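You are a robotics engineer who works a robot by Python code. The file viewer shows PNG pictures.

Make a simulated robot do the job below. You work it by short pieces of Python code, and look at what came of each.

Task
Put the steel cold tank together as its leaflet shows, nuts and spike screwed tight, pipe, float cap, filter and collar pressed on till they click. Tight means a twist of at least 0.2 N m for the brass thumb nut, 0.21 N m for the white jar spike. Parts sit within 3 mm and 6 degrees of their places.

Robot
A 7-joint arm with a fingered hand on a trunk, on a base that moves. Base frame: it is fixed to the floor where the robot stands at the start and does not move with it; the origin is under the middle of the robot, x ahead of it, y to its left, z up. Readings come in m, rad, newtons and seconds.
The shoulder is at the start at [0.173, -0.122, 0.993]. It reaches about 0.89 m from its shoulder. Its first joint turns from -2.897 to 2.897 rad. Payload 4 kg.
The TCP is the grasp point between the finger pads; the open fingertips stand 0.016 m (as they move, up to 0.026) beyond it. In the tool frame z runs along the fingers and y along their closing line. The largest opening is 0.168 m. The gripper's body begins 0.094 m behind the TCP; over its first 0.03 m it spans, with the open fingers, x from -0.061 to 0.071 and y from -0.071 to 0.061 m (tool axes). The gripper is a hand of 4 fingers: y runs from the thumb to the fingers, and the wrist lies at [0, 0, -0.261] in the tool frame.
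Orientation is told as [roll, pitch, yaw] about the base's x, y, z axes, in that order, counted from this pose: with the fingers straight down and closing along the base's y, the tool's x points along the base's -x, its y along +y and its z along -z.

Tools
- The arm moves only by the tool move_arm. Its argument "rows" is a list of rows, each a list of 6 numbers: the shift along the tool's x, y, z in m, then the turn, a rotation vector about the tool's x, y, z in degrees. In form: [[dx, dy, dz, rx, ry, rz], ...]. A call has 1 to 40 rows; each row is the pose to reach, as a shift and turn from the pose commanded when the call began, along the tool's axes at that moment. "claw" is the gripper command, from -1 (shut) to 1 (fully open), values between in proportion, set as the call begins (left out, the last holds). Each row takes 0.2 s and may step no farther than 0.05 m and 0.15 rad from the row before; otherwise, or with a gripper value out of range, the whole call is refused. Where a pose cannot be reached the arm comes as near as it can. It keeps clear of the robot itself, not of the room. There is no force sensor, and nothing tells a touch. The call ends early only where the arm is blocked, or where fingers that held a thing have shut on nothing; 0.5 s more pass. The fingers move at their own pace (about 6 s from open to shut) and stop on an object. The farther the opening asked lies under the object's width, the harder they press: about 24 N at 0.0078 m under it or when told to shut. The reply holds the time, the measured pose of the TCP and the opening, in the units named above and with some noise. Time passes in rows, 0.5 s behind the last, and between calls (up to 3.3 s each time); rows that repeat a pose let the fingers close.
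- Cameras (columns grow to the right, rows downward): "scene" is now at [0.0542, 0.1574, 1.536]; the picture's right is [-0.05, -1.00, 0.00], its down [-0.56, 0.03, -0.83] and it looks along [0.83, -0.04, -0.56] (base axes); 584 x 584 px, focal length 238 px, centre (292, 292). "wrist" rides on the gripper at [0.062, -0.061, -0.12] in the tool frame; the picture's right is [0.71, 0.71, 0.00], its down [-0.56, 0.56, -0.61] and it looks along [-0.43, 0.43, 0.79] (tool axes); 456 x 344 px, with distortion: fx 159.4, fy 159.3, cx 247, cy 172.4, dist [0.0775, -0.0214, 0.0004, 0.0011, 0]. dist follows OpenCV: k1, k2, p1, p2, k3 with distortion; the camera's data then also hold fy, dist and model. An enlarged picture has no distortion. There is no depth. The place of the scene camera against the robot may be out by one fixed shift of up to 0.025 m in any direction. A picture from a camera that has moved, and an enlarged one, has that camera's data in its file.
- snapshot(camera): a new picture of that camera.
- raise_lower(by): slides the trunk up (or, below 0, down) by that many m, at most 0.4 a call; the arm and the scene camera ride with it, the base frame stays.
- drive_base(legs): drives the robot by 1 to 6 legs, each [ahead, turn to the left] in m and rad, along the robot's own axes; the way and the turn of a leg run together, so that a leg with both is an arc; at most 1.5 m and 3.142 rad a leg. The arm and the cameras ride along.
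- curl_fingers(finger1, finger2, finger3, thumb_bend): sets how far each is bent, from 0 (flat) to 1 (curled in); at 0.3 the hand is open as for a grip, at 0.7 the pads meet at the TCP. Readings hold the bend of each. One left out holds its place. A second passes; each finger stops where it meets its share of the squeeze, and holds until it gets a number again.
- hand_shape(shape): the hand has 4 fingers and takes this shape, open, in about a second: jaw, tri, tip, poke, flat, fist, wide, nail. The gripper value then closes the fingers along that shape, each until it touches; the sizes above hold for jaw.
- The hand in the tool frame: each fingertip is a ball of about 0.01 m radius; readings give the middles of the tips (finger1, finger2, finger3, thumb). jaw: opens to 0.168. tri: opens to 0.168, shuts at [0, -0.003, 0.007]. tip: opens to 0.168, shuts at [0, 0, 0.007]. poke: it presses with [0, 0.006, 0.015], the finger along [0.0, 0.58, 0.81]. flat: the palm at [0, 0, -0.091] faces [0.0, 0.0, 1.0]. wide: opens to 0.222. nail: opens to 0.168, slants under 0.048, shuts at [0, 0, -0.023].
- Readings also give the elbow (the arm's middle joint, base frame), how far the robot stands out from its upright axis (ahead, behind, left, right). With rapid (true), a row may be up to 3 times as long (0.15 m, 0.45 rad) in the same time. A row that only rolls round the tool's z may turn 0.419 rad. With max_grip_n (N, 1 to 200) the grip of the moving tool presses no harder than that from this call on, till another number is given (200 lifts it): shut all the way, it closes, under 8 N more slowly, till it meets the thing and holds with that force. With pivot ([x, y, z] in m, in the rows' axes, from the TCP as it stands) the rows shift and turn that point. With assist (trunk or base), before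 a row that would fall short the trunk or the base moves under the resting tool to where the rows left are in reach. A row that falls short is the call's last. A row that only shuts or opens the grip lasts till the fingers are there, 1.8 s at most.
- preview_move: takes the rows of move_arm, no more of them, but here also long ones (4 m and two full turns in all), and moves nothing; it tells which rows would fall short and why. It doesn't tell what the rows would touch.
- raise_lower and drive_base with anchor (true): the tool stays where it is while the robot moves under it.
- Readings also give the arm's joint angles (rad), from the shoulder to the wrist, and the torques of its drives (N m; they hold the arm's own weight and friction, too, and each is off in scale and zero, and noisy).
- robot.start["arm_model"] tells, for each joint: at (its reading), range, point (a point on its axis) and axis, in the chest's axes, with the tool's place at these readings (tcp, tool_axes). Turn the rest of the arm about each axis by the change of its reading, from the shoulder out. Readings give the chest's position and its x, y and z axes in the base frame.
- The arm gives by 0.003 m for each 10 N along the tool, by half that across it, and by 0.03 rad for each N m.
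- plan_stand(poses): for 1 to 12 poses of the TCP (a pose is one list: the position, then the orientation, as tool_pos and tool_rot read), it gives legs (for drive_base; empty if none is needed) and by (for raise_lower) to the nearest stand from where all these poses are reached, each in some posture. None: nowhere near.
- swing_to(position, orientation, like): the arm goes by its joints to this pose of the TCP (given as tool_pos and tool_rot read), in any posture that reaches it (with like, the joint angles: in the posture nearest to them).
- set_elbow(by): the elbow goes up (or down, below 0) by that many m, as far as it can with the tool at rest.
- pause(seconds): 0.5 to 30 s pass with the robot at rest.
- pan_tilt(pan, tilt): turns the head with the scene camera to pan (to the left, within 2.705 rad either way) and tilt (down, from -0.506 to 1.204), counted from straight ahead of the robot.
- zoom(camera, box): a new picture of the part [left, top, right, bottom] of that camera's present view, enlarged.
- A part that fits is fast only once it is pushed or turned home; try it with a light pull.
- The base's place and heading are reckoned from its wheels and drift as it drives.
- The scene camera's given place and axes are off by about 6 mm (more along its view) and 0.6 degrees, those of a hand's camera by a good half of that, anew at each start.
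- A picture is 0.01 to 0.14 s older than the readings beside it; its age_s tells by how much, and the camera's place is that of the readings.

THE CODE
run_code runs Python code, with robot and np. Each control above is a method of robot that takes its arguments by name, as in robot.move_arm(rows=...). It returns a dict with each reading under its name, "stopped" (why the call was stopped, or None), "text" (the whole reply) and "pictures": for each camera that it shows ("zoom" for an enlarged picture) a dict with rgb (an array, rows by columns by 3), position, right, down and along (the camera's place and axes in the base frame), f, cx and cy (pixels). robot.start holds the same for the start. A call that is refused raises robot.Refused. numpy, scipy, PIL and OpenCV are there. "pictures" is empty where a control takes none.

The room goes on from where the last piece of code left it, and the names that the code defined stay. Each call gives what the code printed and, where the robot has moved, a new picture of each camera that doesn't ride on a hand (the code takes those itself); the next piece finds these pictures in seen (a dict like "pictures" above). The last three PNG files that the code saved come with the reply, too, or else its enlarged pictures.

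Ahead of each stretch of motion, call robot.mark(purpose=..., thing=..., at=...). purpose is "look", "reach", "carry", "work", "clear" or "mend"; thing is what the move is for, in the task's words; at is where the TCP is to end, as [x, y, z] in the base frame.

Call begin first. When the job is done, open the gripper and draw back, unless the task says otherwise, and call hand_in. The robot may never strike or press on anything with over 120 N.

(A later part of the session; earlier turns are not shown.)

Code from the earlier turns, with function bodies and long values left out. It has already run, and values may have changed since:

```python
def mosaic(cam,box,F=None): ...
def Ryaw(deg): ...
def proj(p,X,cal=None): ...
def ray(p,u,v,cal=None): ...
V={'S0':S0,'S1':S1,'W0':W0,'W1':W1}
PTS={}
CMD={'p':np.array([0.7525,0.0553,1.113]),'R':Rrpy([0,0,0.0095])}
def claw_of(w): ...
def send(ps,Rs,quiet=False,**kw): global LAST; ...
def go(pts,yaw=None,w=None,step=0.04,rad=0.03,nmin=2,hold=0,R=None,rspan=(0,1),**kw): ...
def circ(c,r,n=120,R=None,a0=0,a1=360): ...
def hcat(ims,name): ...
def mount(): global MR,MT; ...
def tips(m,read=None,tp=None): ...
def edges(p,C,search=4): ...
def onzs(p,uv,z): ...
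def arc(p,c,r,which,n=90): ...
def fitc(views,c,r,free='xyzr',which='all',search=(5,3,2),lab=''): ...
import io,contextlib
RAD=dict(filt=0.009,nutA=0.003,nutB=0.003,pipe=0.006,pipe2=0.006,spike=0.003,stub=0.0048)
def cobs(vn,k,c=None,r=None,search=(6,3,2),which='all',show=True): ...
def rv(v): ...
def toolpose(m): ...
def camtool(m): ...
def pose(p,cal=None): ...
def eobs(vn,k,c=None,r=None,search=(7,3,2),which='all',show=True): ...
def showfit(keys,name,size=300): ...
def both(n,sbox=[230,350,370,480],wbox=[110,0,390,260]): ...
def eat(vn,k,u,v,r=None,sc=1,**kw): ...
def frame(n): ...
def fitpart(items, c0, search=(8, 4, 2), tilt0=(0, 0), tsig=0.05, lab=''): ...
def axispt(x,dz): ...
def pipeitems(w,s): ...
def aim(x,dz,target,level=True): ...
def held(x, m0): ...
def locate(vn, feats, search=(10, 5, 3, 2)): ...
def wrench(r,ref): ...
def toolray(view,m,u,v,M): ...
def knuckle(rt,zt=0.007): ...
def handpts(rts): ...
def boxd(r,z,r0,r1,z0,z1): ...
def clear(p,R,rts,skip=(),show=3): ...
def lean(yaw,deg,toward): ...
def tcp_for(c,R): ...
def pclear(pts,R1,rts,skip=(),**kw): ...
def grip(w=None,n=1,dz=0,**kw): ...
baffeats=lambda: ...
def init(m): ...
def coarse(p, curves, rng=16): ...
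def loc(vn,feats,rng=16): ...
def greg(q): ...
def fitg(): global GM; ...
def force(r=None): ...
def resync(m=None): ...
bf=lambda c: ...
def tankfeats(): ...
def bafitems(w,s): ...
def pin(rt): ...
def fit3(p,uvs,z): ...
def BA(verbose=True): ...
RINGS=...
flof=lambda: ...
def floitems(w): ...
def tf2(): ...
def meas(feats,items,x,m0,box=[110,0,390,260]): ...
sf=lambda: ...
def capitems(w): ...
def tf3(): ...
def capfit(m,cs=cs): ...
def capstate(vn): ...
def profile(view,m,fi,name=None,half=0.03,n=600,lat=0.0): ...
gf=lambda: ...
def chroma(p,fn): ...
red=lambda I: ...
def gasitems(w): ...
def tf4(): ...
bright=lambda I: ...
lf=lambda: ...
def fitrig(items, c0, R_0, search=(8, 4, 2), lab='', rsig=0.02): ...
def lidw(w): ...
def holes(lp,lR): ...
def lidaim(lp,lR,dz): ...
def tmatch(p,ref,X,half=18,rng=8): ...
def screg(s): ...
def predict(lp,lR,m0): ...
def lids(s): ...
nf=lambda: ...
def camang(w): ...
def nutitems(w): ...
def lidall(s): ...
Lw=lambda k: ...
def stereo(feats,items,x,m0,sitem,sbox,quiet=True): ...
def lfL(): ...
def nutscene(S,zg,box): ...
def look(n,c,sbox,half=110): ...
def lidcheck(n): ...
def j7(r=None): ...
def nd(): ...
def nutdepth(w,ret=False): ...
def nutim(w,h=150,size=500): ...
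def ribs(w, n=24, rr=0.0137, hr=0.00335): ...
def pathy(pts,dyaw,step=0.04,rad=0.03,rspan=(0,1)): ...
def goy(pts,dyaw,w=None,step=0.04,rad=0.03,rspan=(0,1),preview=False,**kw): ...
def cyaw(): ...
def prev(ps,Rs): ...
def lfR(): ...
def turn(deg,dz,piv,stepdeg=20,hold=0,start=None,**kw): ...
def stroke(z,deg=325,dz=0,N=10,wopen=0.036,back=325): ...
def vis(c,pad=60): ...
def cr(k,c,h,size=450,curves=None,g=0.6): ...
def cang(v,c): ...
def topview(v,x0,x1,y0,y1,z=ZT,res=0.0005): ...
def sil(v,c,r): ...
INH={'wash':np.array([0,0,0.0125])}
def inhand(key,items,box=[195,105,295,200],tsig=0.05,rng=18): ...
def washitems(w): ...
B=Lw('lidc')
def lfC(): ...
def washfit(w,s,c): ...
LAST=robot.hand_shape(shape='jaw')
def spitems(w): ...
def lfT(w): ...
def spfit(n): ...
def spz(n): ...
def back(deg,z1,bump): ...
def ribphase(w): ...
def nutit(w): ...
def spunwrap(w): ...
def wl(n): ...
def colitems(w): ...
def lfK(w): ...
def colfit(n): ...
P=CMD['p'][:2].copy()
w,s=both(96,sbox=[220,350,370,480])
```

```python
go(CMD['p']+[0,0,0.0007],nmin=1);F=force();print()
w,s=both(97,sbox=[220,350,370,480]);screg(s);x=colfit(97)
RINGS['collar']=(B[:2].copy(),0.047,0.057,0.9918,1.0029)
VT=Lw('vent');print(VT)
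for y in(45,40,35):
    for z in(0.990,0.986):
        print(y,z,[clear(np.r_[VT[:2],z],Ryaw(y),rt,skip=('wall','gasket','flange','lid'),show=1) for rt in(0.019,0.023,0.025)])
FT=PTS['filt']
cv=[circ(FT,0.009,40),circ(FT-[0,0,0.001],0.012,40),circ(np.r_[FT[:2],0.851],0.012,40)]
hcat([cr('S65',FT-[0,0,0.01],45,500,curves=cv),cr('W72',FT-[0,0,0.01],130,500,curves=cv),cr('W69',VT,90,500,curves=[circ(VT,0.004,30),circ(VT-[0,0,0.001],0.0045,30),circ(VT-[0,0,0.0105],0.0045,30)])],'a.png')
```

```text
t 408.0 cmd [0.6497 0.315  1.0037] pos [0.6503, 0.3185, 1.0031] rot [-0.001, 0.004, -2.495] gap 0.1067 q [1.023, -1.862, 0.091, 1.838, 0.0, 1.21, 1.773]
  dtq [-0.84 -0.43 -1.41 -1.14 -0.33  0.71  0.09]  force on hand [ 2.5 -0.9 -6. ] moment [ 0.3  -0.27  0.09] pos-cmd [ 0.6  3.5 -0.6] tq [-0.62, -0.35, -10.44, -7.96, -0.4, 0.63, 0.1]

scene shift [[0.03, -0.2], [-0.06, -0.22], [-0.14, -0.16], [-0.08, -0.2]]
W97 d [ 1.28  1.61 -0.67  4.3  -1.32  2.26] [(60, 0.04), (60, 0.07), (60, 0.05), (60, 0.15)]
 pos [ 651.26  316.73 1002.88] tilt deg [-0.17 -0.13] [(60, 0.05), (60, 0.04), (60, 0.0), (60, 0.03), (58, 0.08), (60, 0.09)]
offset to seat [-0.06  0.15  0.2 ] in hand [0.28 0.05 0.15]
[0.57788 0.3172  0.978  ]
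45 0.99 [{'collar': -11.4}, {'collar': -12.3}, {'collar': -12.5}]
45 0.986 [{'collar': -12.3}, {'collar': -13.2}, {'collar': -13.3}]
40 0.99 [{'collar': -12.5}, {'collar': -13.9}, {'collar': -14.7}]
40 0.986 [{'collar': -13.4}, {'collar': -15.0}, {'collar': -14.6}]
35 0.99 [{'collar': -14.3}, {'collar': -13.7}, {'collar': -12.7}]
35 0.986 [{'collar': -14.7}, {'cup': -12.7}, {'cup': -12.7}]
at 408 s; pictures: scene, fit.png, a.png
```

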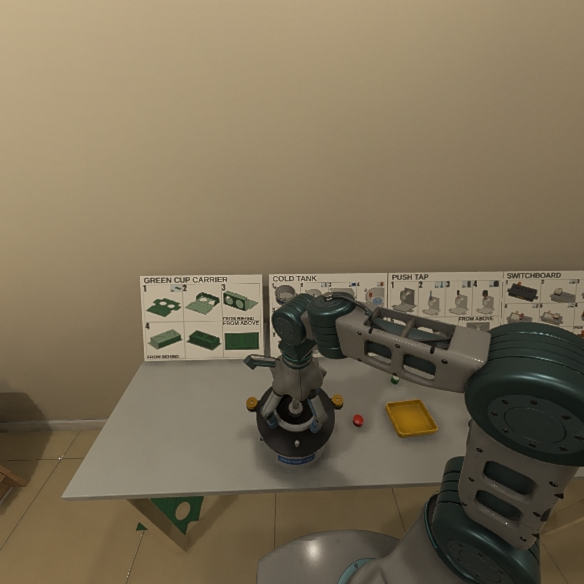

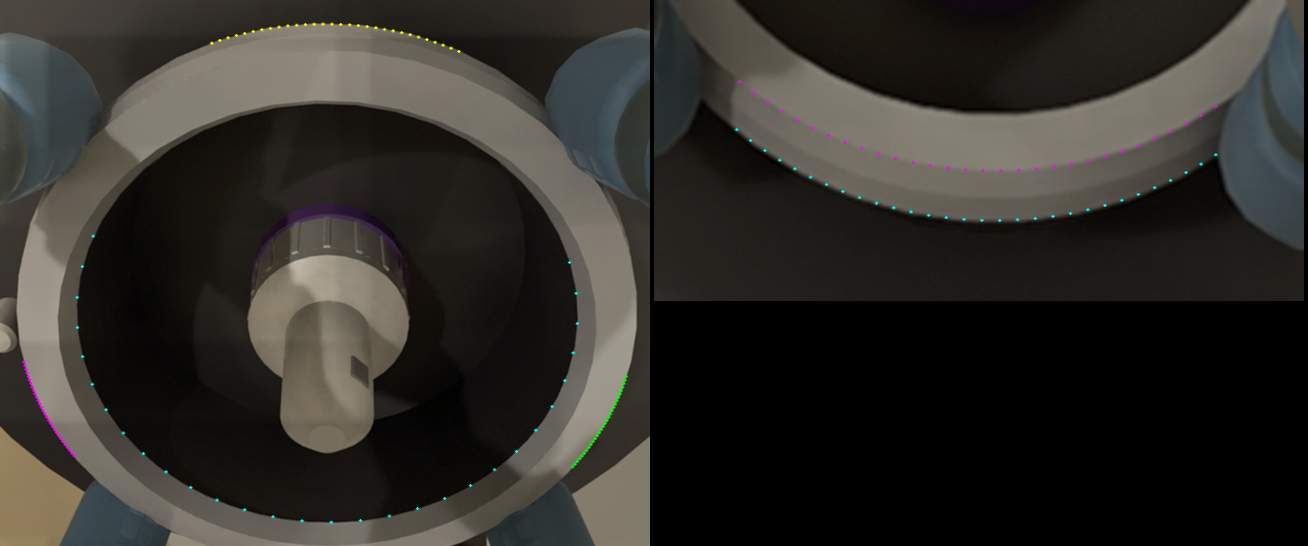

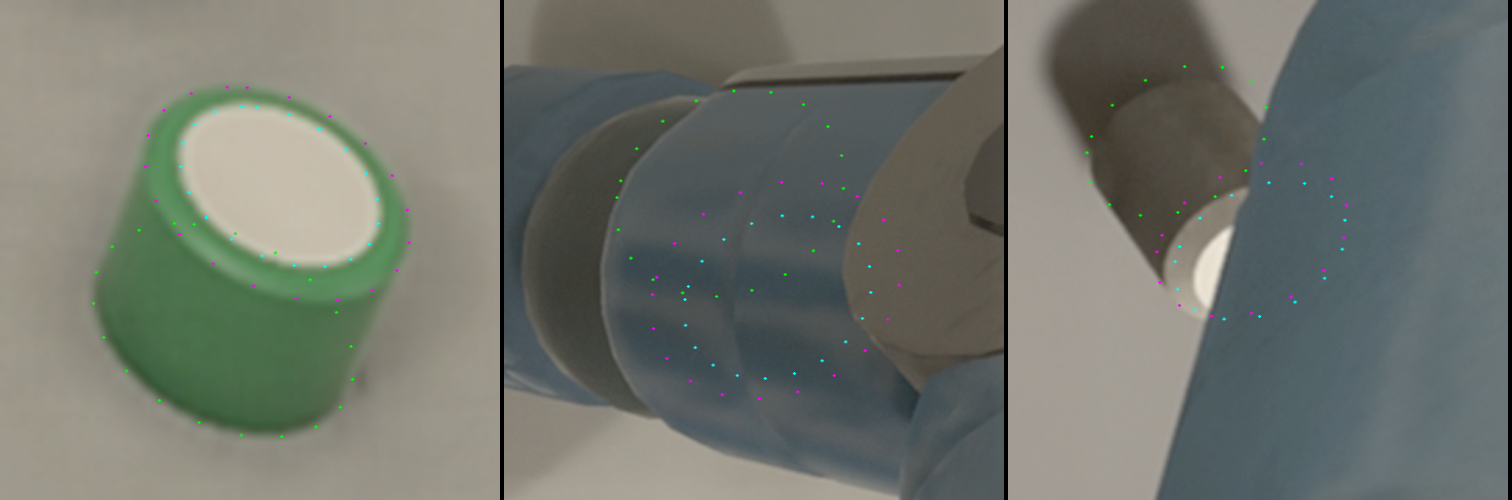

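```python
TAU=np.radians(7);Rt=lambda y:Ryaw(y)@rv([0,-TAU,0])
HP=lambda rt:[(0.128,-0.017),(rt,0.007)]*2
def tcp_for(ballc,R): return np.array(ballc)-R[:,2]*0.007
print(clear(tcp_for(np.r_[VT[:2],0.985],Rt(0)),Rt(0),HP(0.024),skip=('wall','gasket','flange'),show=5))
robot.mark(purpose="clear",thing="grey collar",at=[0.655,0.30,1.06])
grip(0.119,2,-0.002)
go([np.r_[CMD['p'][:2],1.04],[0.657,0.30,1.062]],rad=0.015)
robot.mark(purpose="reach",thing="green filter",at=[float(FT[0]),float(FT[1]),0.876])
LAST=robot.curl_fingers(finger1=0.0,finger2=0.6,finger3=0.0,thumb_bend=0.6);print(LAST['text'])
```

```text
{'lid': 9.4, 'collar': 11.7, 'cup': 14.8, 'cuplow': 17.1, 'spike': 23.2}
t 408.9 cmd [0.6497 0.315  1.0017] pos [0.6499, 0.3175, 1.0024] rot [-0.001, 0.004, -2.495] gap 0.1181 q [1.023, -1.864, 0.093, 1.841, -0.002, 1.206, 1.777]
t 409.7 cmd [0.657 0.3   1.062] pos [0.6556, 0.3005, 1.0642] rot [-0.003, 0.007, -2.497] gap 0.1181 q [0.993, -1.785, 0.009, 1.721, -0.017, 1.405, 1.744]
time: 411.0
tool_pos: [0.655, 0.3009, 1.0634]
tool_rot: [-0.002, 0.003, -2.497]
finger_gap: 0.0806
shape: fingers
bend: [0.34, 0.49, 0.34, 0.55]
fingertips: [[0.0844, 0.0003, 0.0029], [0.0, 0.0543, 0.0071], [-0.0843, 0.0003, 0.0034], [0.0004, -0.043, 0.0075]]
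joint angles: [0.99, -1.787, 0.01, 1.721, -0.007, 1.407, 1.738]
joint torques: [0.18, 0.25, -8.19, -7.08, -0.09, -0.08, 0.0]
elbow: [0.4565, 0.0927, 1.3341]
trunk travel left (down, up): [-0.556, 0.034]
robot x, y, heading: [0.2725, 0.2017, 0.011]
stands out: [0.467, 0.262, 0.267, 0.267]
chest position: [0.2758, 0.201, 1.0732]
chest axes: [[0.9999, 0.0102, 0.0], [-0.0102, 0.9999, 0.0], [0.0, 0.0, 1.0]]
head pan, tilt: [-0.049, 0.59]
at 411 s; pictures: scene
```

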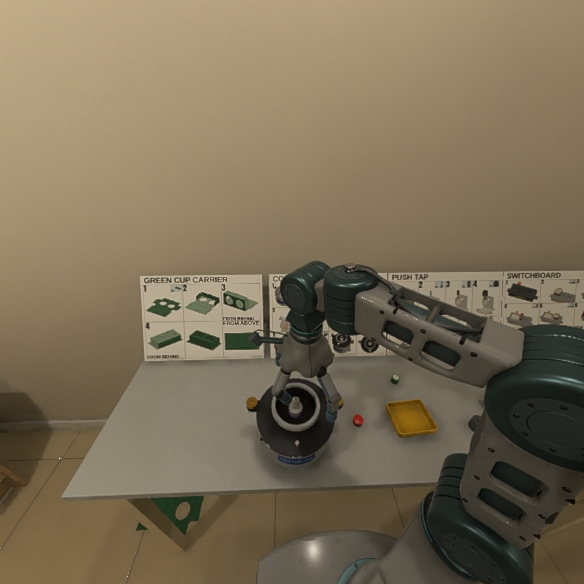

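```python
R1=Rt(-90);T=tcp_for(np.r_[FT[:2]+[0,-0.0015],0.90],R1)
pts=[[0.76,0.06,1.062],np.r_[T[:2],1.0],T]
pclear(pts,R1,HP(0.04),rspan=(0.1,0.75))
go(pts,R=R1,rspan=(0.1,0.75),nmin=16);force();print(LAST['fingertips'],LAST['bend'],LAST['shape'])
w,s=look(98,FT,[350,330,446,426])
```

```text
min clearance (('spike', 24.7), 2) of 40
t 414.7 cmd [ 0.8065 -0.0205  0.9069] pos [0.8048, -0.0171, 0.9069] rot [0.0, -0.123, -1.571] gap 0.0955 q [1.182, -1.129, 0.457, 1.689, 0.22, 0.977, -0.227]
  dtq [ 0.32 -0.42 -0.14  0.19 -0.14 -0.05  0.02]  force on hand [ 0.8 -0.4  0.2] moment [-0.09  0.28 -0.01] pos-cmd [-1.7  3.4 -0. ] tq [0.54, -0.34, -12.63, -6.13, 0.07, -0.16, 0.03]
[[0.1042, -0.0001, -0.0023], [-0.0002, 0.0303, 0.0071], [-0.1012, 0.0001, -0.0018], [0.0003, -0.0316, 0.0053]] [0.21, 0.6, 0.24, 0.59] fingers
scene shift []
tool [ 0.8059 -0.0176  0.9069]
at 415 s; pictures: scene, fit.png
```

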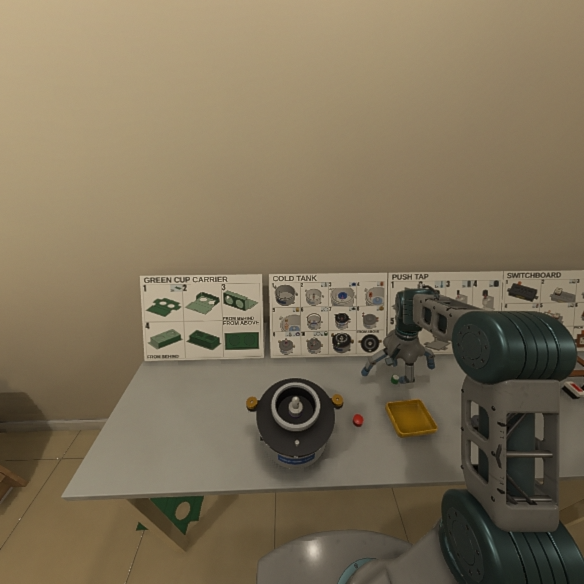

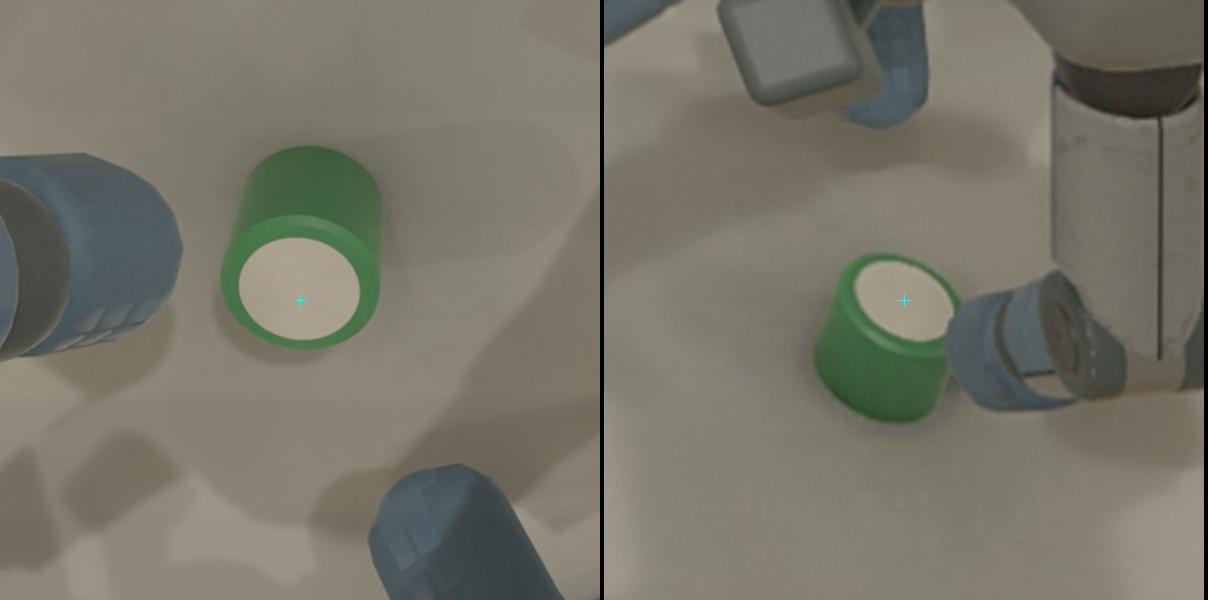

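```python
loc('W98',[(FT,RAD['filt'],'all')],rng=20)
a=camang(w)
q=fitc([w],FT-[0,0,0.0015],0.012,'zr',(a+70,a+290),search=(4,2),lab='outer')
q2=fitc([w],FT-[0,0,0.022],q[3],'z',(a-60,a+60),search=(8,4,2),lab='bottom')
t,R=toolpose(w);bc=t+R[:,2]*0.007;err=np.r_[FT[:2],FT[2]-0.0048]-bc;print('err',err*1000)
T=CMD['p']+err*[0.85,0.85,1]
go([np.r_[T[:2],0.895],T],step=0.012,rad=0.005,max_grip_n=200);force();print(LAST['fingertips'],LAST['bend'],LAST['shape'])
w,s=look(99,FT,[350,330,446,426]);loc('W99',[(FT,RAD['filt'],(a+60,a+330))],rng=20);t,R=toolpose(w);print((FT-t-R[:,2]*0.007)*1000)
```

```text
W98 d [ 0.6   2.04  0.4   0.   -0.    0.  ] [(60, 0.0)]
outer [806.54 -19.89 871.74  12.  ] mad 0.05 [90]
bottom [806.54 -19.89 851.22  12.  ] mad 0.00 [90]
err [ -0.59724433  -0.53993247 -31.97305488]
t 415.9 cmd [ 0.806 -0.021  0.875] pos [0.8059, -0.0208, 0.8761] rot [0.0, -0.123, -1.571] gap 0.1084 q [1.185, -1.124, 0.517, 1.717, 0.195, 0.892, -0.204]
  dtq [ 0.25  0.15 -0.17 -0.14 -0.13  0.07 -0.04]  force on hand [ 0.3  0.2 -0.6] moment [-0.25  0.03 -0.04] pos-cmd [-0.1  0.2  1.1] tq [0.47, 0.23, -12.98, -6.19, 0.09, -0.03, -0.03]
[[0.1184, 0.0, -0.0085], [-0.0002, 0.0303, 0.0071], [-0.1178, 0.0, -0.0091], [0.0003, -0.0316, 0.0053]] [0.1, 0.6, 0.11, 0.59] fingers
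scene shift []
tool [ 0.8067 -0.0201  0.8758]
W99 d [ 1.25  0.79  1.25 -0.    0.   -0.  ] [(60, 0.0)]
[-0.74084708  1.17229011  3.95454543]
at 416 s; pictures: scene, fit.png
```

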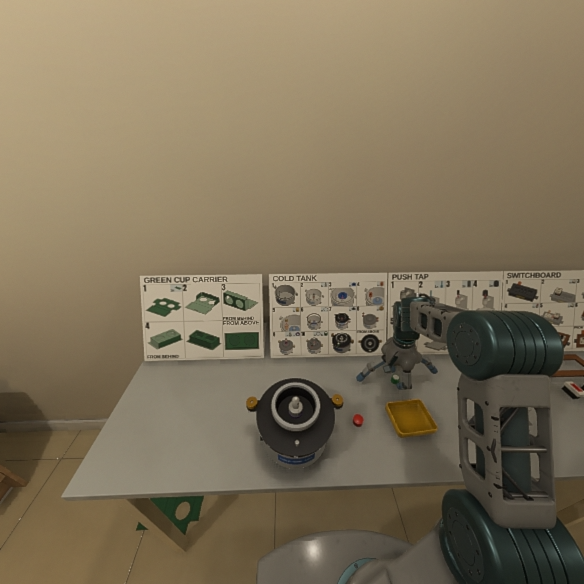

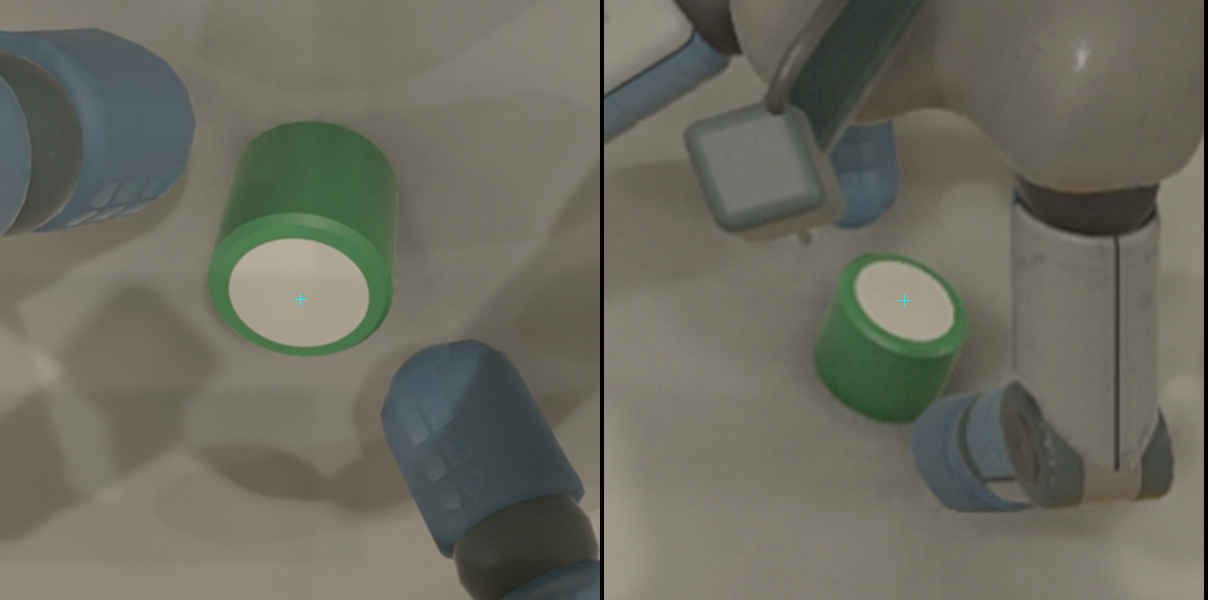

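```python
go(CMD['p']+[-0.0005,0.0008,-0.0008],nmin=1)
LAST=robot.curl_fingers(finger1=0.0,finger2=0.72,finger3=0.0,thumb_bend=0.72);print(LAST['fingertips'],LAST['bend']);force();print()
w,s=both(100,sbox=[350,330,446,426]);init(w)
def filitems(w):
    a=camang(w);return [(w,0,0.009,(a+90,a+345)),(w,-0.0015,0.012,(a+110,a+190)),(w,-0.022,0.012,(a-65,a-5))]
t,R=toolpose(w)
with contextlib.redirect_stdout(io.StringIO()): sh=coarse(w,[circ(FT,0.009,40)],20)
o,d=ray(w,*(proj(w,FT)+sh));c=o+d*np.dot(FT-o,d)
x=fitpart(filitems(w),c,search=(6,4,2),tsig=0.1);INH['filt']=R.T@(x[:3]-t);print(INH['filt']*1000)
hcat([cr(w,FT,260,700),cr(s,FT,100,700)],'a.png')
```

```text
t 416.6 cmd [ 0.8055 -0.0202  0.8742] pos [0.8055, -0.0174, 0.873] rot [0.002, -0.123, -1.571] gap 0.1171 q [1.185, -1.126, 0.518, 1.721, 0.194, 0.885, -0.201]
[[0.126, -0.0002, -0.0149], [-0.0005, 0.0343, 0.0141], [-0.1293, 0.0009, -0.0185], [0.0003, -0.0011, 0.0016]] [0.0, 0.57, 0.0, 0.74]
  dtq [-0.67 -0.14  1.36  0.16 -0.3  -0.45 -0.02]  force on hand [-2.2 -0.2  4.2] moment [-0.03 -0.07 -0.01] pos-cmd [0.2 1.7 3. ] tq [-0.45, -0.06, -11.39, -5.89, -0.08, -0.56, -0.01]

 pos [802.77 -17.01 877.32] tilt deg [-9.95  5.72] [(25, 0.08), (44, 0.21), (32, 0.17)]
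[ 1.42713193 -3.4893026  -0.93423723]
at 418 s; pictures: scene, fit.png, a.png
```

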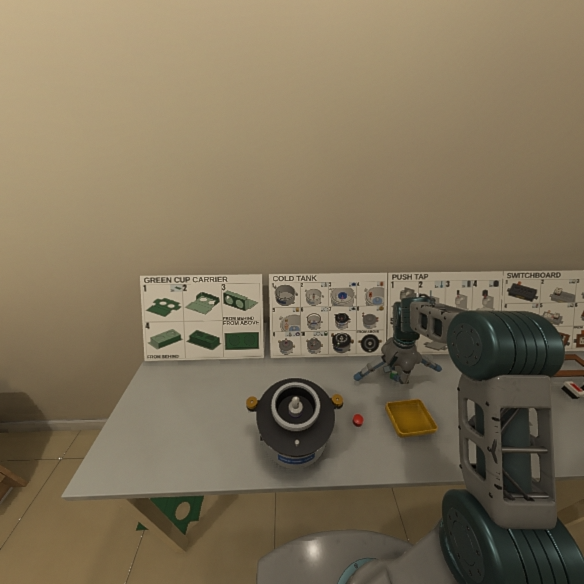

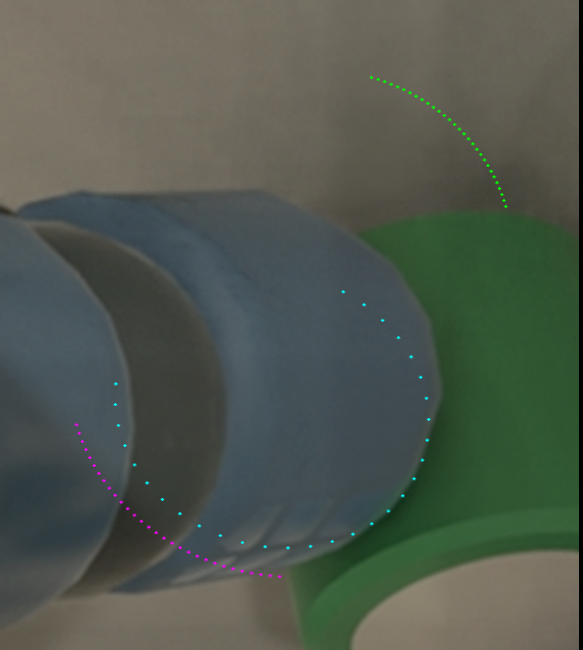

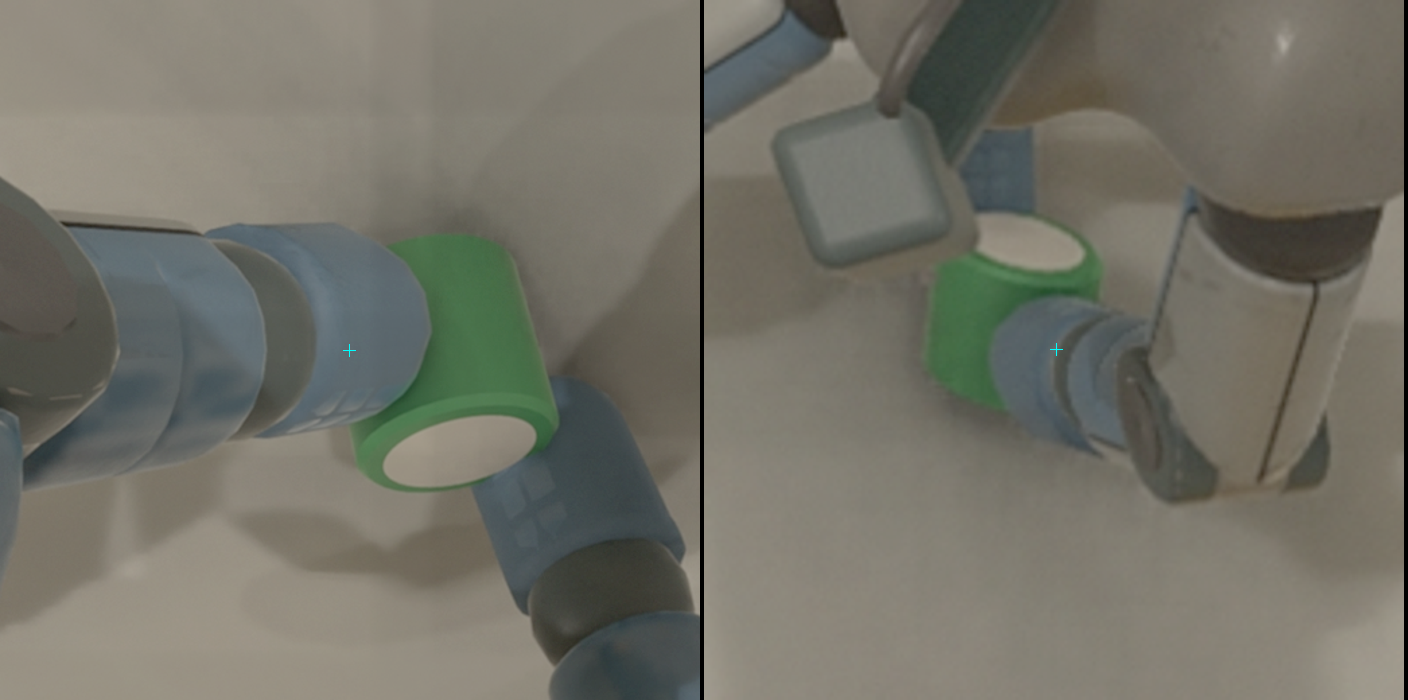

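```python
def uvc(v,c,h,size,px): uv=proj(v,c);l,t_=int(uv[0]-h),int(uv[1]-h);return np.array([l,t_])+np.array(px)*(2*h/size)
u1=uvc(w,FT,260,700,(460,451));u2=uvc(s,FT,100,700,(1025-704,241))
o1,d1=ray(w,*u1);o2,d2=ray(s,*u2);k=np.linalg.lstsq(np.c_[d1,-d2],o2-o1,rcond=None)[0];c=(o1+d1*k[0]+o2+d2*k[1])/2;print(c,np.linalg.norm(o1+d1*k[0]-o2-d2*k[1]))
c=o1+d1*k[0];a=camang(w)
x=fitpart([(w,0,0.009,'all')],c,search=(14,8,4,2),tilt0=(0.45,-0.05),tsig=10)
x=fitpart([(w,0,0.009,'all'),(w,-0.022,0.012,(a-60,a+10)),(s,0,0.009,(140,340))],x[:3],search=(14,8,4,2),tilt0=x[3:],tsig=10)
n=np.r_[x[3:],1];n/=np.linalg.norm(n);tilt=np.arccos(n[2]);bt=x[:3]-0.022*n;print('tilt',np.degrees(tilt),'bottom centre',bt,'lowest',bt[2]-0.012*np.sin(tilt))
print([ (t+R@np.array(f)).round(4) for f in LAST['fingertips']])
```

```text
[ 0.83157291 -0.02692695  0.86571526] 0.0006832522889571111
 pos [824.42 -19.9  875.61] tilt deg [26.51 -3.1 ] [(60, 0.0)]
 pos [823.84 -19.37 876.44] tilt deg [26.95 -2.96] [(60, 0.04), (60, 0.05), (60, 0.9)]
tilt 25.325437002169053 bottom centre [ 0.81448229 -0.01834208  0.85655414] lowest 0.8514210263697508
[array([0.8063, 0.1083, 0.8759]), array([ 0.8406, -0.0208,  0.8627]), array([ 0.8069, -0.1446,  0.9108]), array([ 0.8052, -0.0184,  0.8749])]
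at 418 s; pictures: fit.png
```

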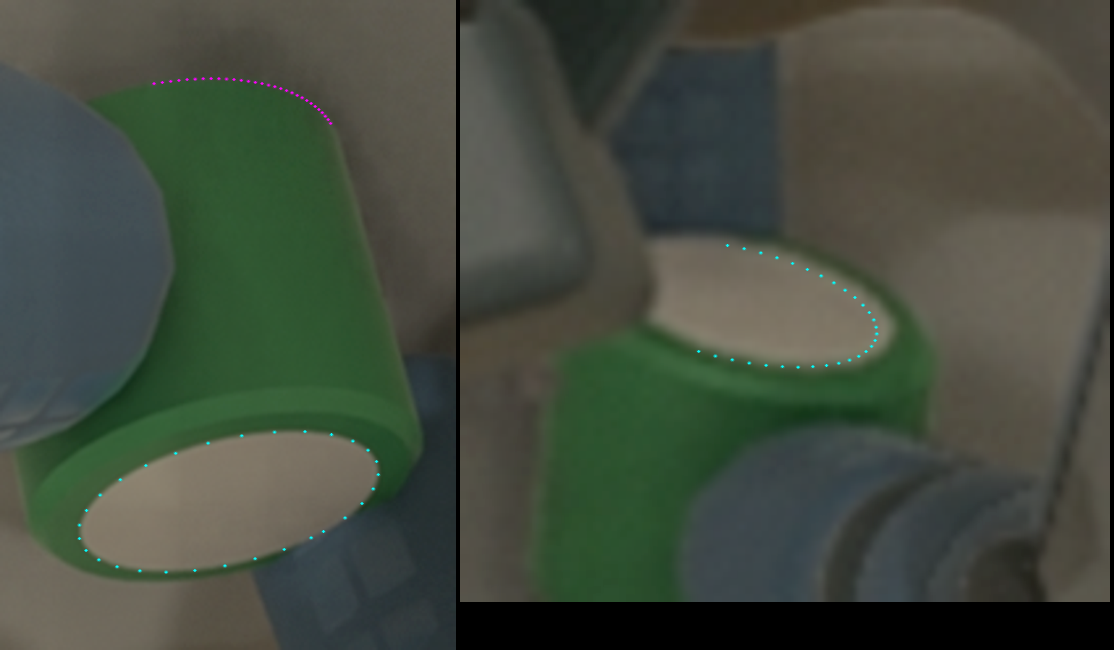

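```python
for tau in(9,11):
  for y in(14,18,22):
    R_=Ryaw(y)@rv([0,-np.radians(tau),0]);p=tcp_for(np.r_[VT[:2],0.985],R_);sk=('wall','gasket','flange','lid')
    print(tau,y,[clear(p,R_,[idle,(0.0185,0.006)]*2,skip=sk,show=1) for idle in((0.124,-0.013),(0.108,0),(0.097,0.005),(0.08,0.012))],'open',clear(p,R_,[(0.124,-0.013),(0.024,0.007)]*2,skip=sk,show=1))
```

```text
9 14 [{'collar': 5.5}, {'collar': 2.0}, {'spike': 3.9}, {'spbase': -2.6}] open {'collar': 5.9}
9 18 [{'collar': 4.0}, {'collar': -0.6}, {'collar': 3.3}, {'spbase': 1.1}] open {'collar': 4.0}
9 22 [{'collar': 2.5}, {'collar': -2.1}, {'collar': -1.3}, {'collar': 2.5}] open {'collar': 2.2}
11 14 [{'collar': 5.7}, {'collar': 5.2}, {'spike': 4.0}, {'spike': -0.4}] open {'collar': 6.1}
11 18 [{'collar': 4.2}, {'collar': 3.0}, {'collar': 4.2}, {'spbase': 2.7}] open {'collar': 4.2}
11 22 [{'collar': 2.7}, {'collar': 1.6}, {'collar': 0.1}, {'collar': 2.7}] open {'collar': 2.3}
at 418 s; pictures: none, as the robot has not moved
```

```python
robot.mark(purpose="mend",thing="green filter",at=[0.813,-0.018,0.876])
LAST=robot.hand_shape(shape='tip');print(LAST['fingertips'],LAST['tool_pos'])
w,s=look(101,FT,[350,310,446,426])
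```

```text
[[0.1239, 0.0001, -0.0131], [-0.0001, 0.0907, 0.0075], [-0.1244, 0.0, -0.0137], [0.0005, -0.092, 0.0072]] [0.8057, -0.019, 0.8747]
scene shift []
tool [ 0.8062 -0.0184  0.874 ]
at 419 s; pictures: scene, fit.png
```

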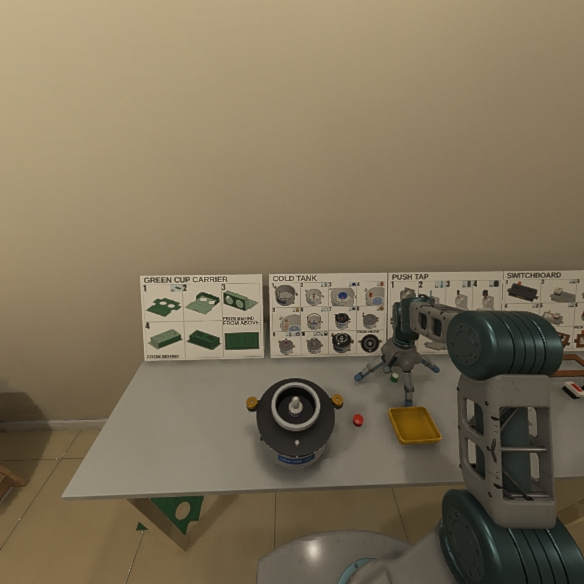

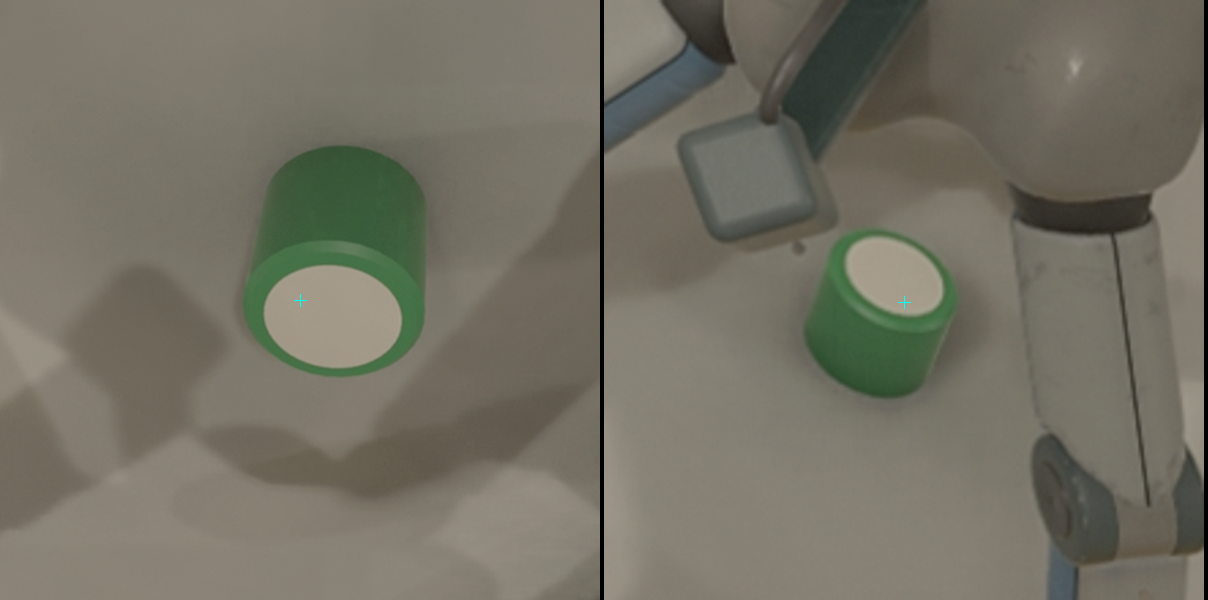

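```python
s2=mosaic('scene',[330,350,490,470]);screg(s2);V['S102']=s2
hcat([topview(v,0.58,0.85,-0.15,0.17,res=0.0005) for v in(V['S65'],s2)],'a.png')
with contextlib.redirect_stdout(io.StringIO()): sh=coarse(s2,[circ(FT,0.009,40)],14)
c=onzs(s2,proj(s2,FT)+sh,FT[2])[0];FT2=fitc([s2],c,0.009,'xy',search=(2,2),lab='filter')[:3]
loc('W101',[(FT2,RAD['filt'],'all')],rng=20);t,R=toolpose(V['W101']);print((FT2-t-R[:,2]*0.007)*1000)
```

```text
scene shift [[-0.45, -0.14]]
filter [812.63 -20.42 873.23   9.  ] mad 0.00 [90]
W101 d [ 1.28  1.02  0.82 -0.   -0.    0.  ] [(60, 0.0)]
[ 5.81602656 -0.39038893  5.17783188]
at 419 s; pictures: a.png
```

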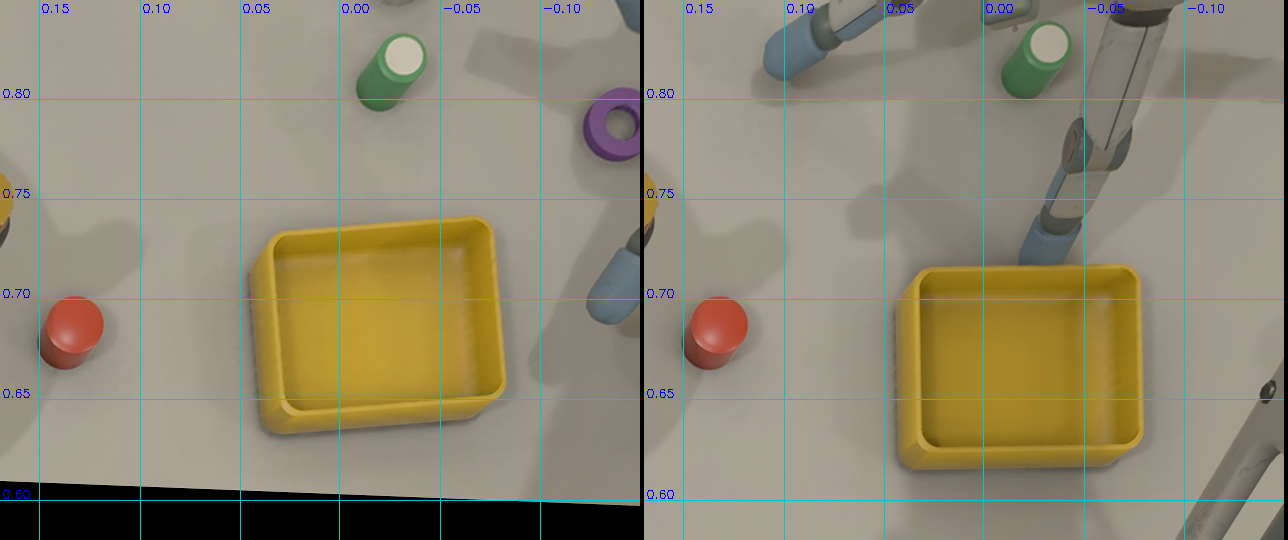

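```python
FT=FT2;PTS['filt']=FT;TAU=np.radians(11);R1=Rt(-90)
T=tcp_for(FT-[0,0,0.0046],R1)-[0.0012,0.001,0.0008]
go(T,R=R1,nmin=22,w=0.036);force();print(LAST['fingertips'])
w,s=look(103,FT,[350,310,446,426]);a=camang(w);loc('W103',[(FT,RAD['filt'],(a+70,a+340))],rng=20);t,R=toolpose(w);print((FT-t-R[:,2]*0.007)*1000)
```

```text
t 425.6 cmd [ 0.8114 -0.0201  0.8747] pos [0.8097, -0.0186, 0.8749] rot [0.0, -0.192, -1.567] gap 0.036 q [1.148, -1.147, 0.524, 1.726, 0.3, 0.871, -0.227]
  dtq [-0.04  0.02 -0.05  0.11 -0.05  0.05 -0.01]  force on hand [ 0.2 -0.1 -0.1] moment [-0.04  0.03 -0.01] pos-cmd [-1.7  1.5  0.2] tq [0.18, 0.1, -12.83, -5.85, 0.34, -0.08, 0.0]
[[0.1239, 0.0001, -0.0131], [-0.0003, 0.0277, 0.0071], [-0.1244, 0.0, -0.0137], [-0.0001, -0.0277, 0.0073]]
scene shift []
tool [ 0.8109 -0.0185  0.8749]
W103 d [ 5.34  0.25  0.27 -0.   -0.   -0.  ] [(15, 0.13)]
[-4.1392037   0.74606995  5.13465958]
at 426 s; pictures: scene, fit.png
```

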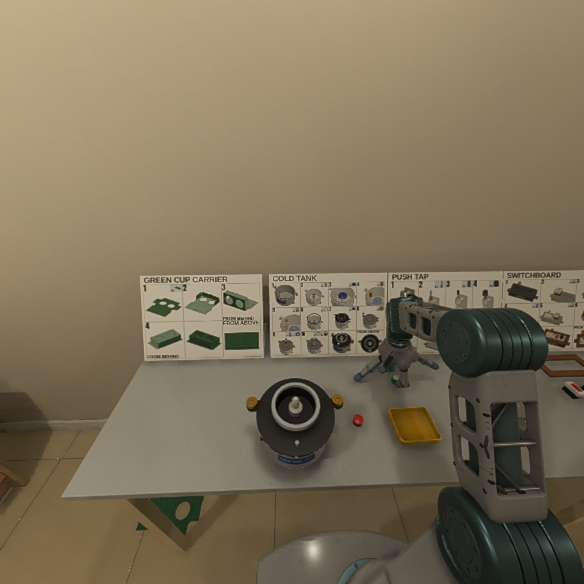

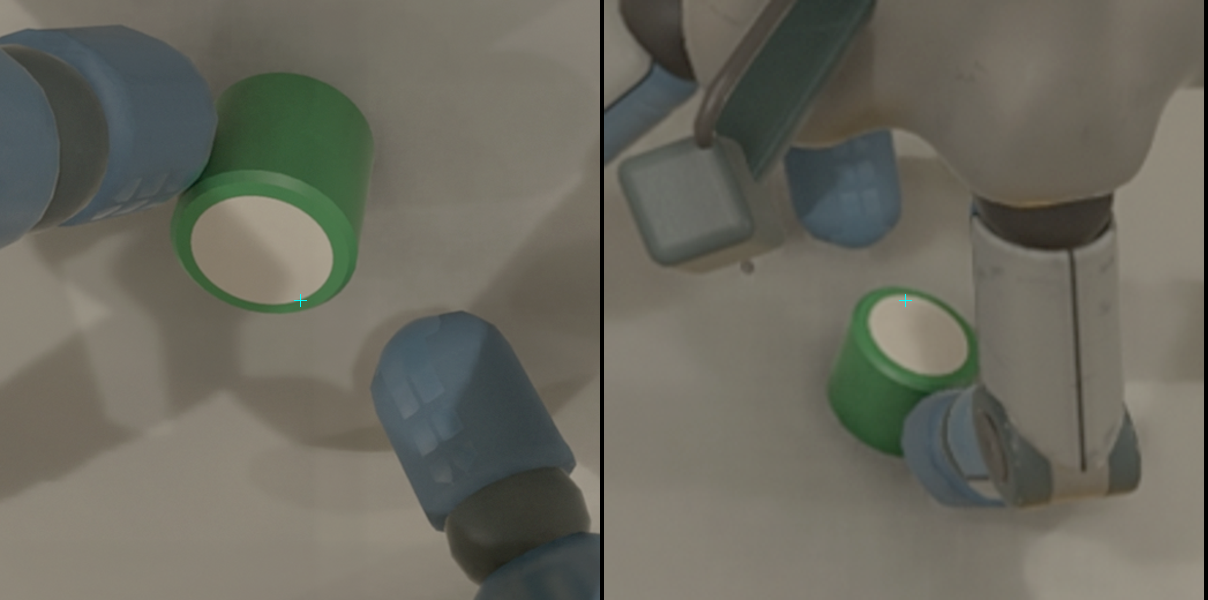

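```python
def findfilt(n):
    global FT
    w,s=both(n,sbox=[330,330,490,426]);screg(s)
    with contextlib.redirect_stdout(io.StringIO()): sh=coarse(s,[circ(FT,0.009,40)],22)
    FT=fitc([s],onzs(s,proj(s,FT)+sh,FT[2])[0],0.009,'xy',search=(2,2),lab='filter')[:3]
    init(w);a=camang(w);loc('W%d'%n,[(FT,RAD['filt'],(a+70,a+340))],rng=20);t,R=toolpose(w);e=FT-t-R[:,2]*0.007;print('from pinch',(e*1000).round(2))
    hcat([cr(w,FT,260,600,curves=[circ(FT,0.009,40)]),cr(s,FT,100,600,curves=[circ(FT,0.009,40)])],'a.png');return e
e=findfilt(104)
```

```text
scene shift []
filter [804.72 -19.69 873.23   9.  ] mad 0.01 [90]
W104 d [ 0.2   0.7   0.8   0.    0.01 -0.  ] [(60, 0.0)]
from pinch [-6.9   1.03  4.6 ]
at 426 s; pictures: a.png
```

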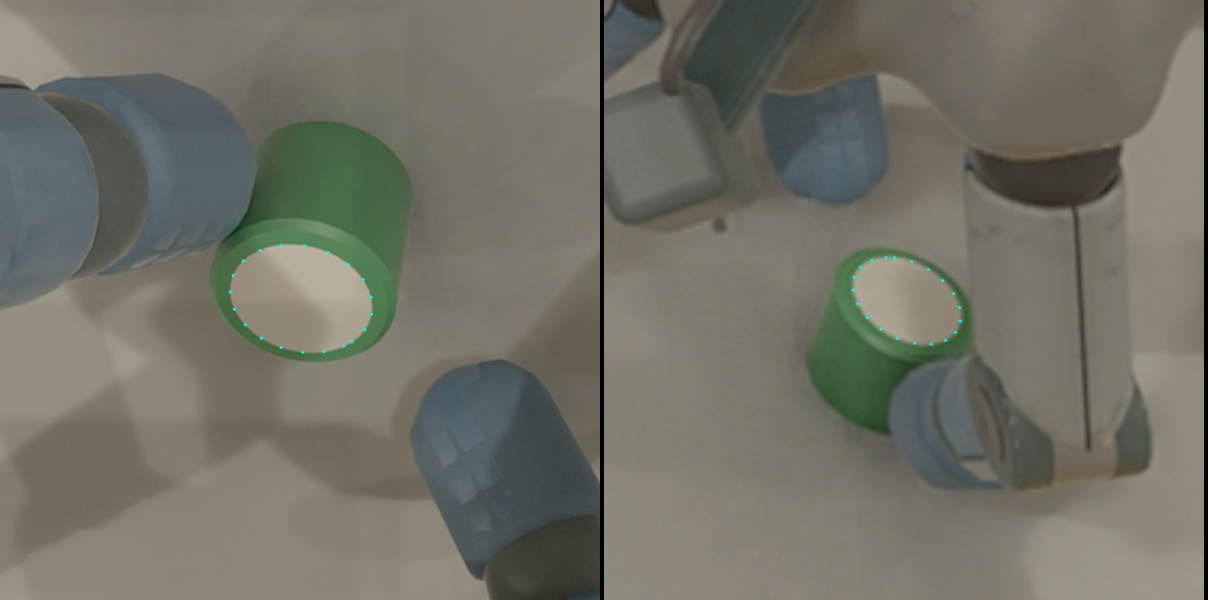

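```python
go(CMD['p']+[-0.0064,0.0007,0],step=0.005)
e=findfilt(105)
```

```text
t 426.5 cmd [ 0.805  -0.0194  0.8747] pos [0.8043, -0.0177, 0.8749] rot [0.0, -0.192, -1.567] gap 0.036 q [1.159, -1.159, 0.508, 1.751, 0.297, 0.862, -0.218]
scene shift []
filter [804.74 -19.68 873.23   9.  ] mad 0.03 [90]
W105 d [0.7  0.66 0.57 0.   0.01 0.  ] [(60, 0.0)]
from pinch [-0.99  0.37  4.83]
at 426 s; pictures: scene, a.png
```

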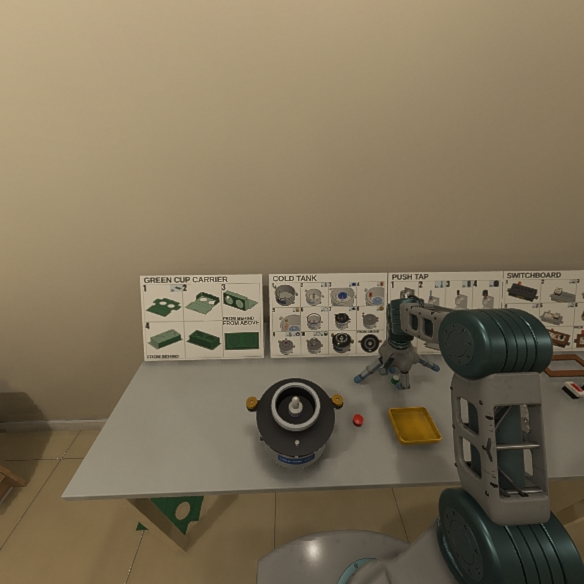

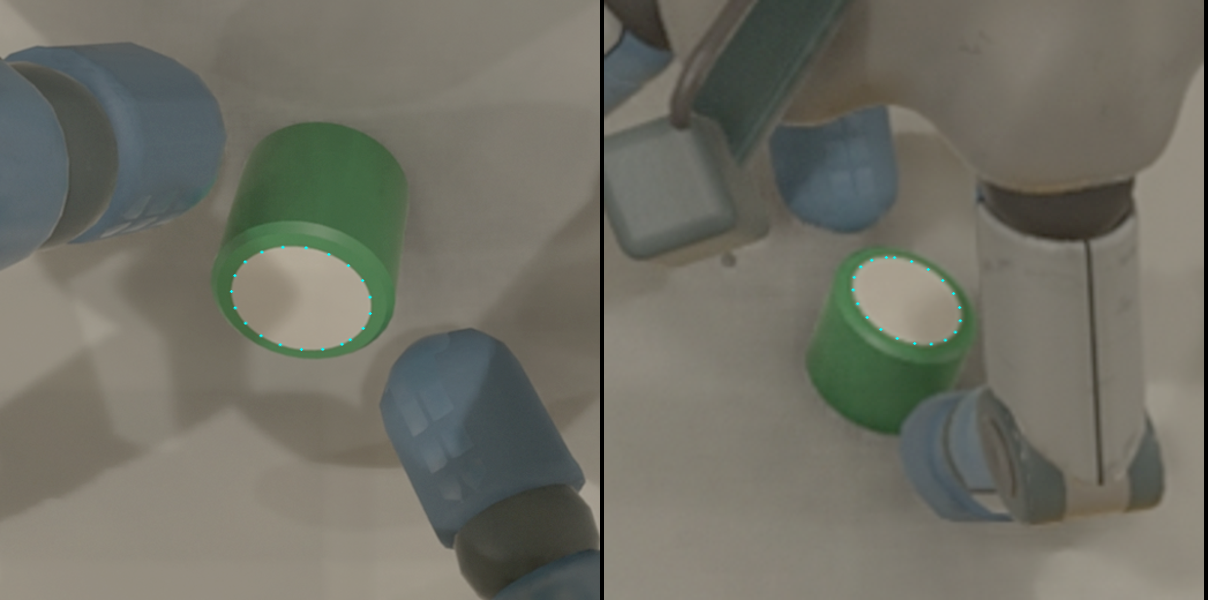

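```python
p=CMD['p']+[-0.0007,0.0002,0]
send([p]*3,[CMD['R']]*3,claw=claw_of(0.012),max_grip_n=14);force();print(LAST['fingertips'])
w,s=both(106,sbox=[330,330,490,426]);init(w);w['d'][:3]=V['W105']['d'][:3];w['d'][3:]=0
def filitems(w):
    a=camang(w);return [(w,0,0.009,(a+100,a+345)),(w,-0.0015,0.012,(a+120,a+185)),(w,-0.022,0.012,(a-65,a-15))]
t,R=toolpose(w)
with contextlib.redirect_stdout(io.StringIO()): sh=coarse(w,[arc(w,FT,0.009,filitems(w)[0][3],40)],20)
o,d=ray(w,*(proj(w,FT)+sh));c=o+d*np.dot(FT-o,d)
x=fitpart(filitems(w)+[(s,0,0.009,(-40,170))],c,search=(6,4,2),tsig=0.2);INH['filt']=R.T@(x[:3]-t);print(INH['filt']*1000)
hcat([cr(w,FT,260,700),cr(s,FT,100,700)],'a.png')
```

```text
t 428.0 cmd [ 0.8043 -0.0192  0.8747] pos [0.8049, -0.0159, 0.8758] rot [-0.001, -0.187, -1.568] gap 0.0216 q [1.162, -1.159, 0.506, 1.752, 0.286, 0.866, -0.216]
  dtq [1.11 1.08 0.73 0.26 0.37 0.   0.03]  force on hand [-0.1  2.3  1.5] moment [-0.19 -0.08  0.05] pos-cmd [0.6 3.3 1.1] tq [1.33, 1.16, -11.85, -5.67, 0.74, -0.12, 0.04]
[[0.1123, -0.0005, -0.0028], [-0.0003, 0.0191, 0.0061], [-0.1039, -0.0001, 0.0023], [-0.0004, -0.0179, 0.0058]]
 pos [804.94 -18.52 875.68] tilt deg [1.24 1.81] [(33, 0.24), (60, 0.04), (60, 0.03), (60, 0.08)]
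[-0.0787284  -0.08901298 -0.39877881]
at 428 s; pictures: scene, fit.png, a.png
```

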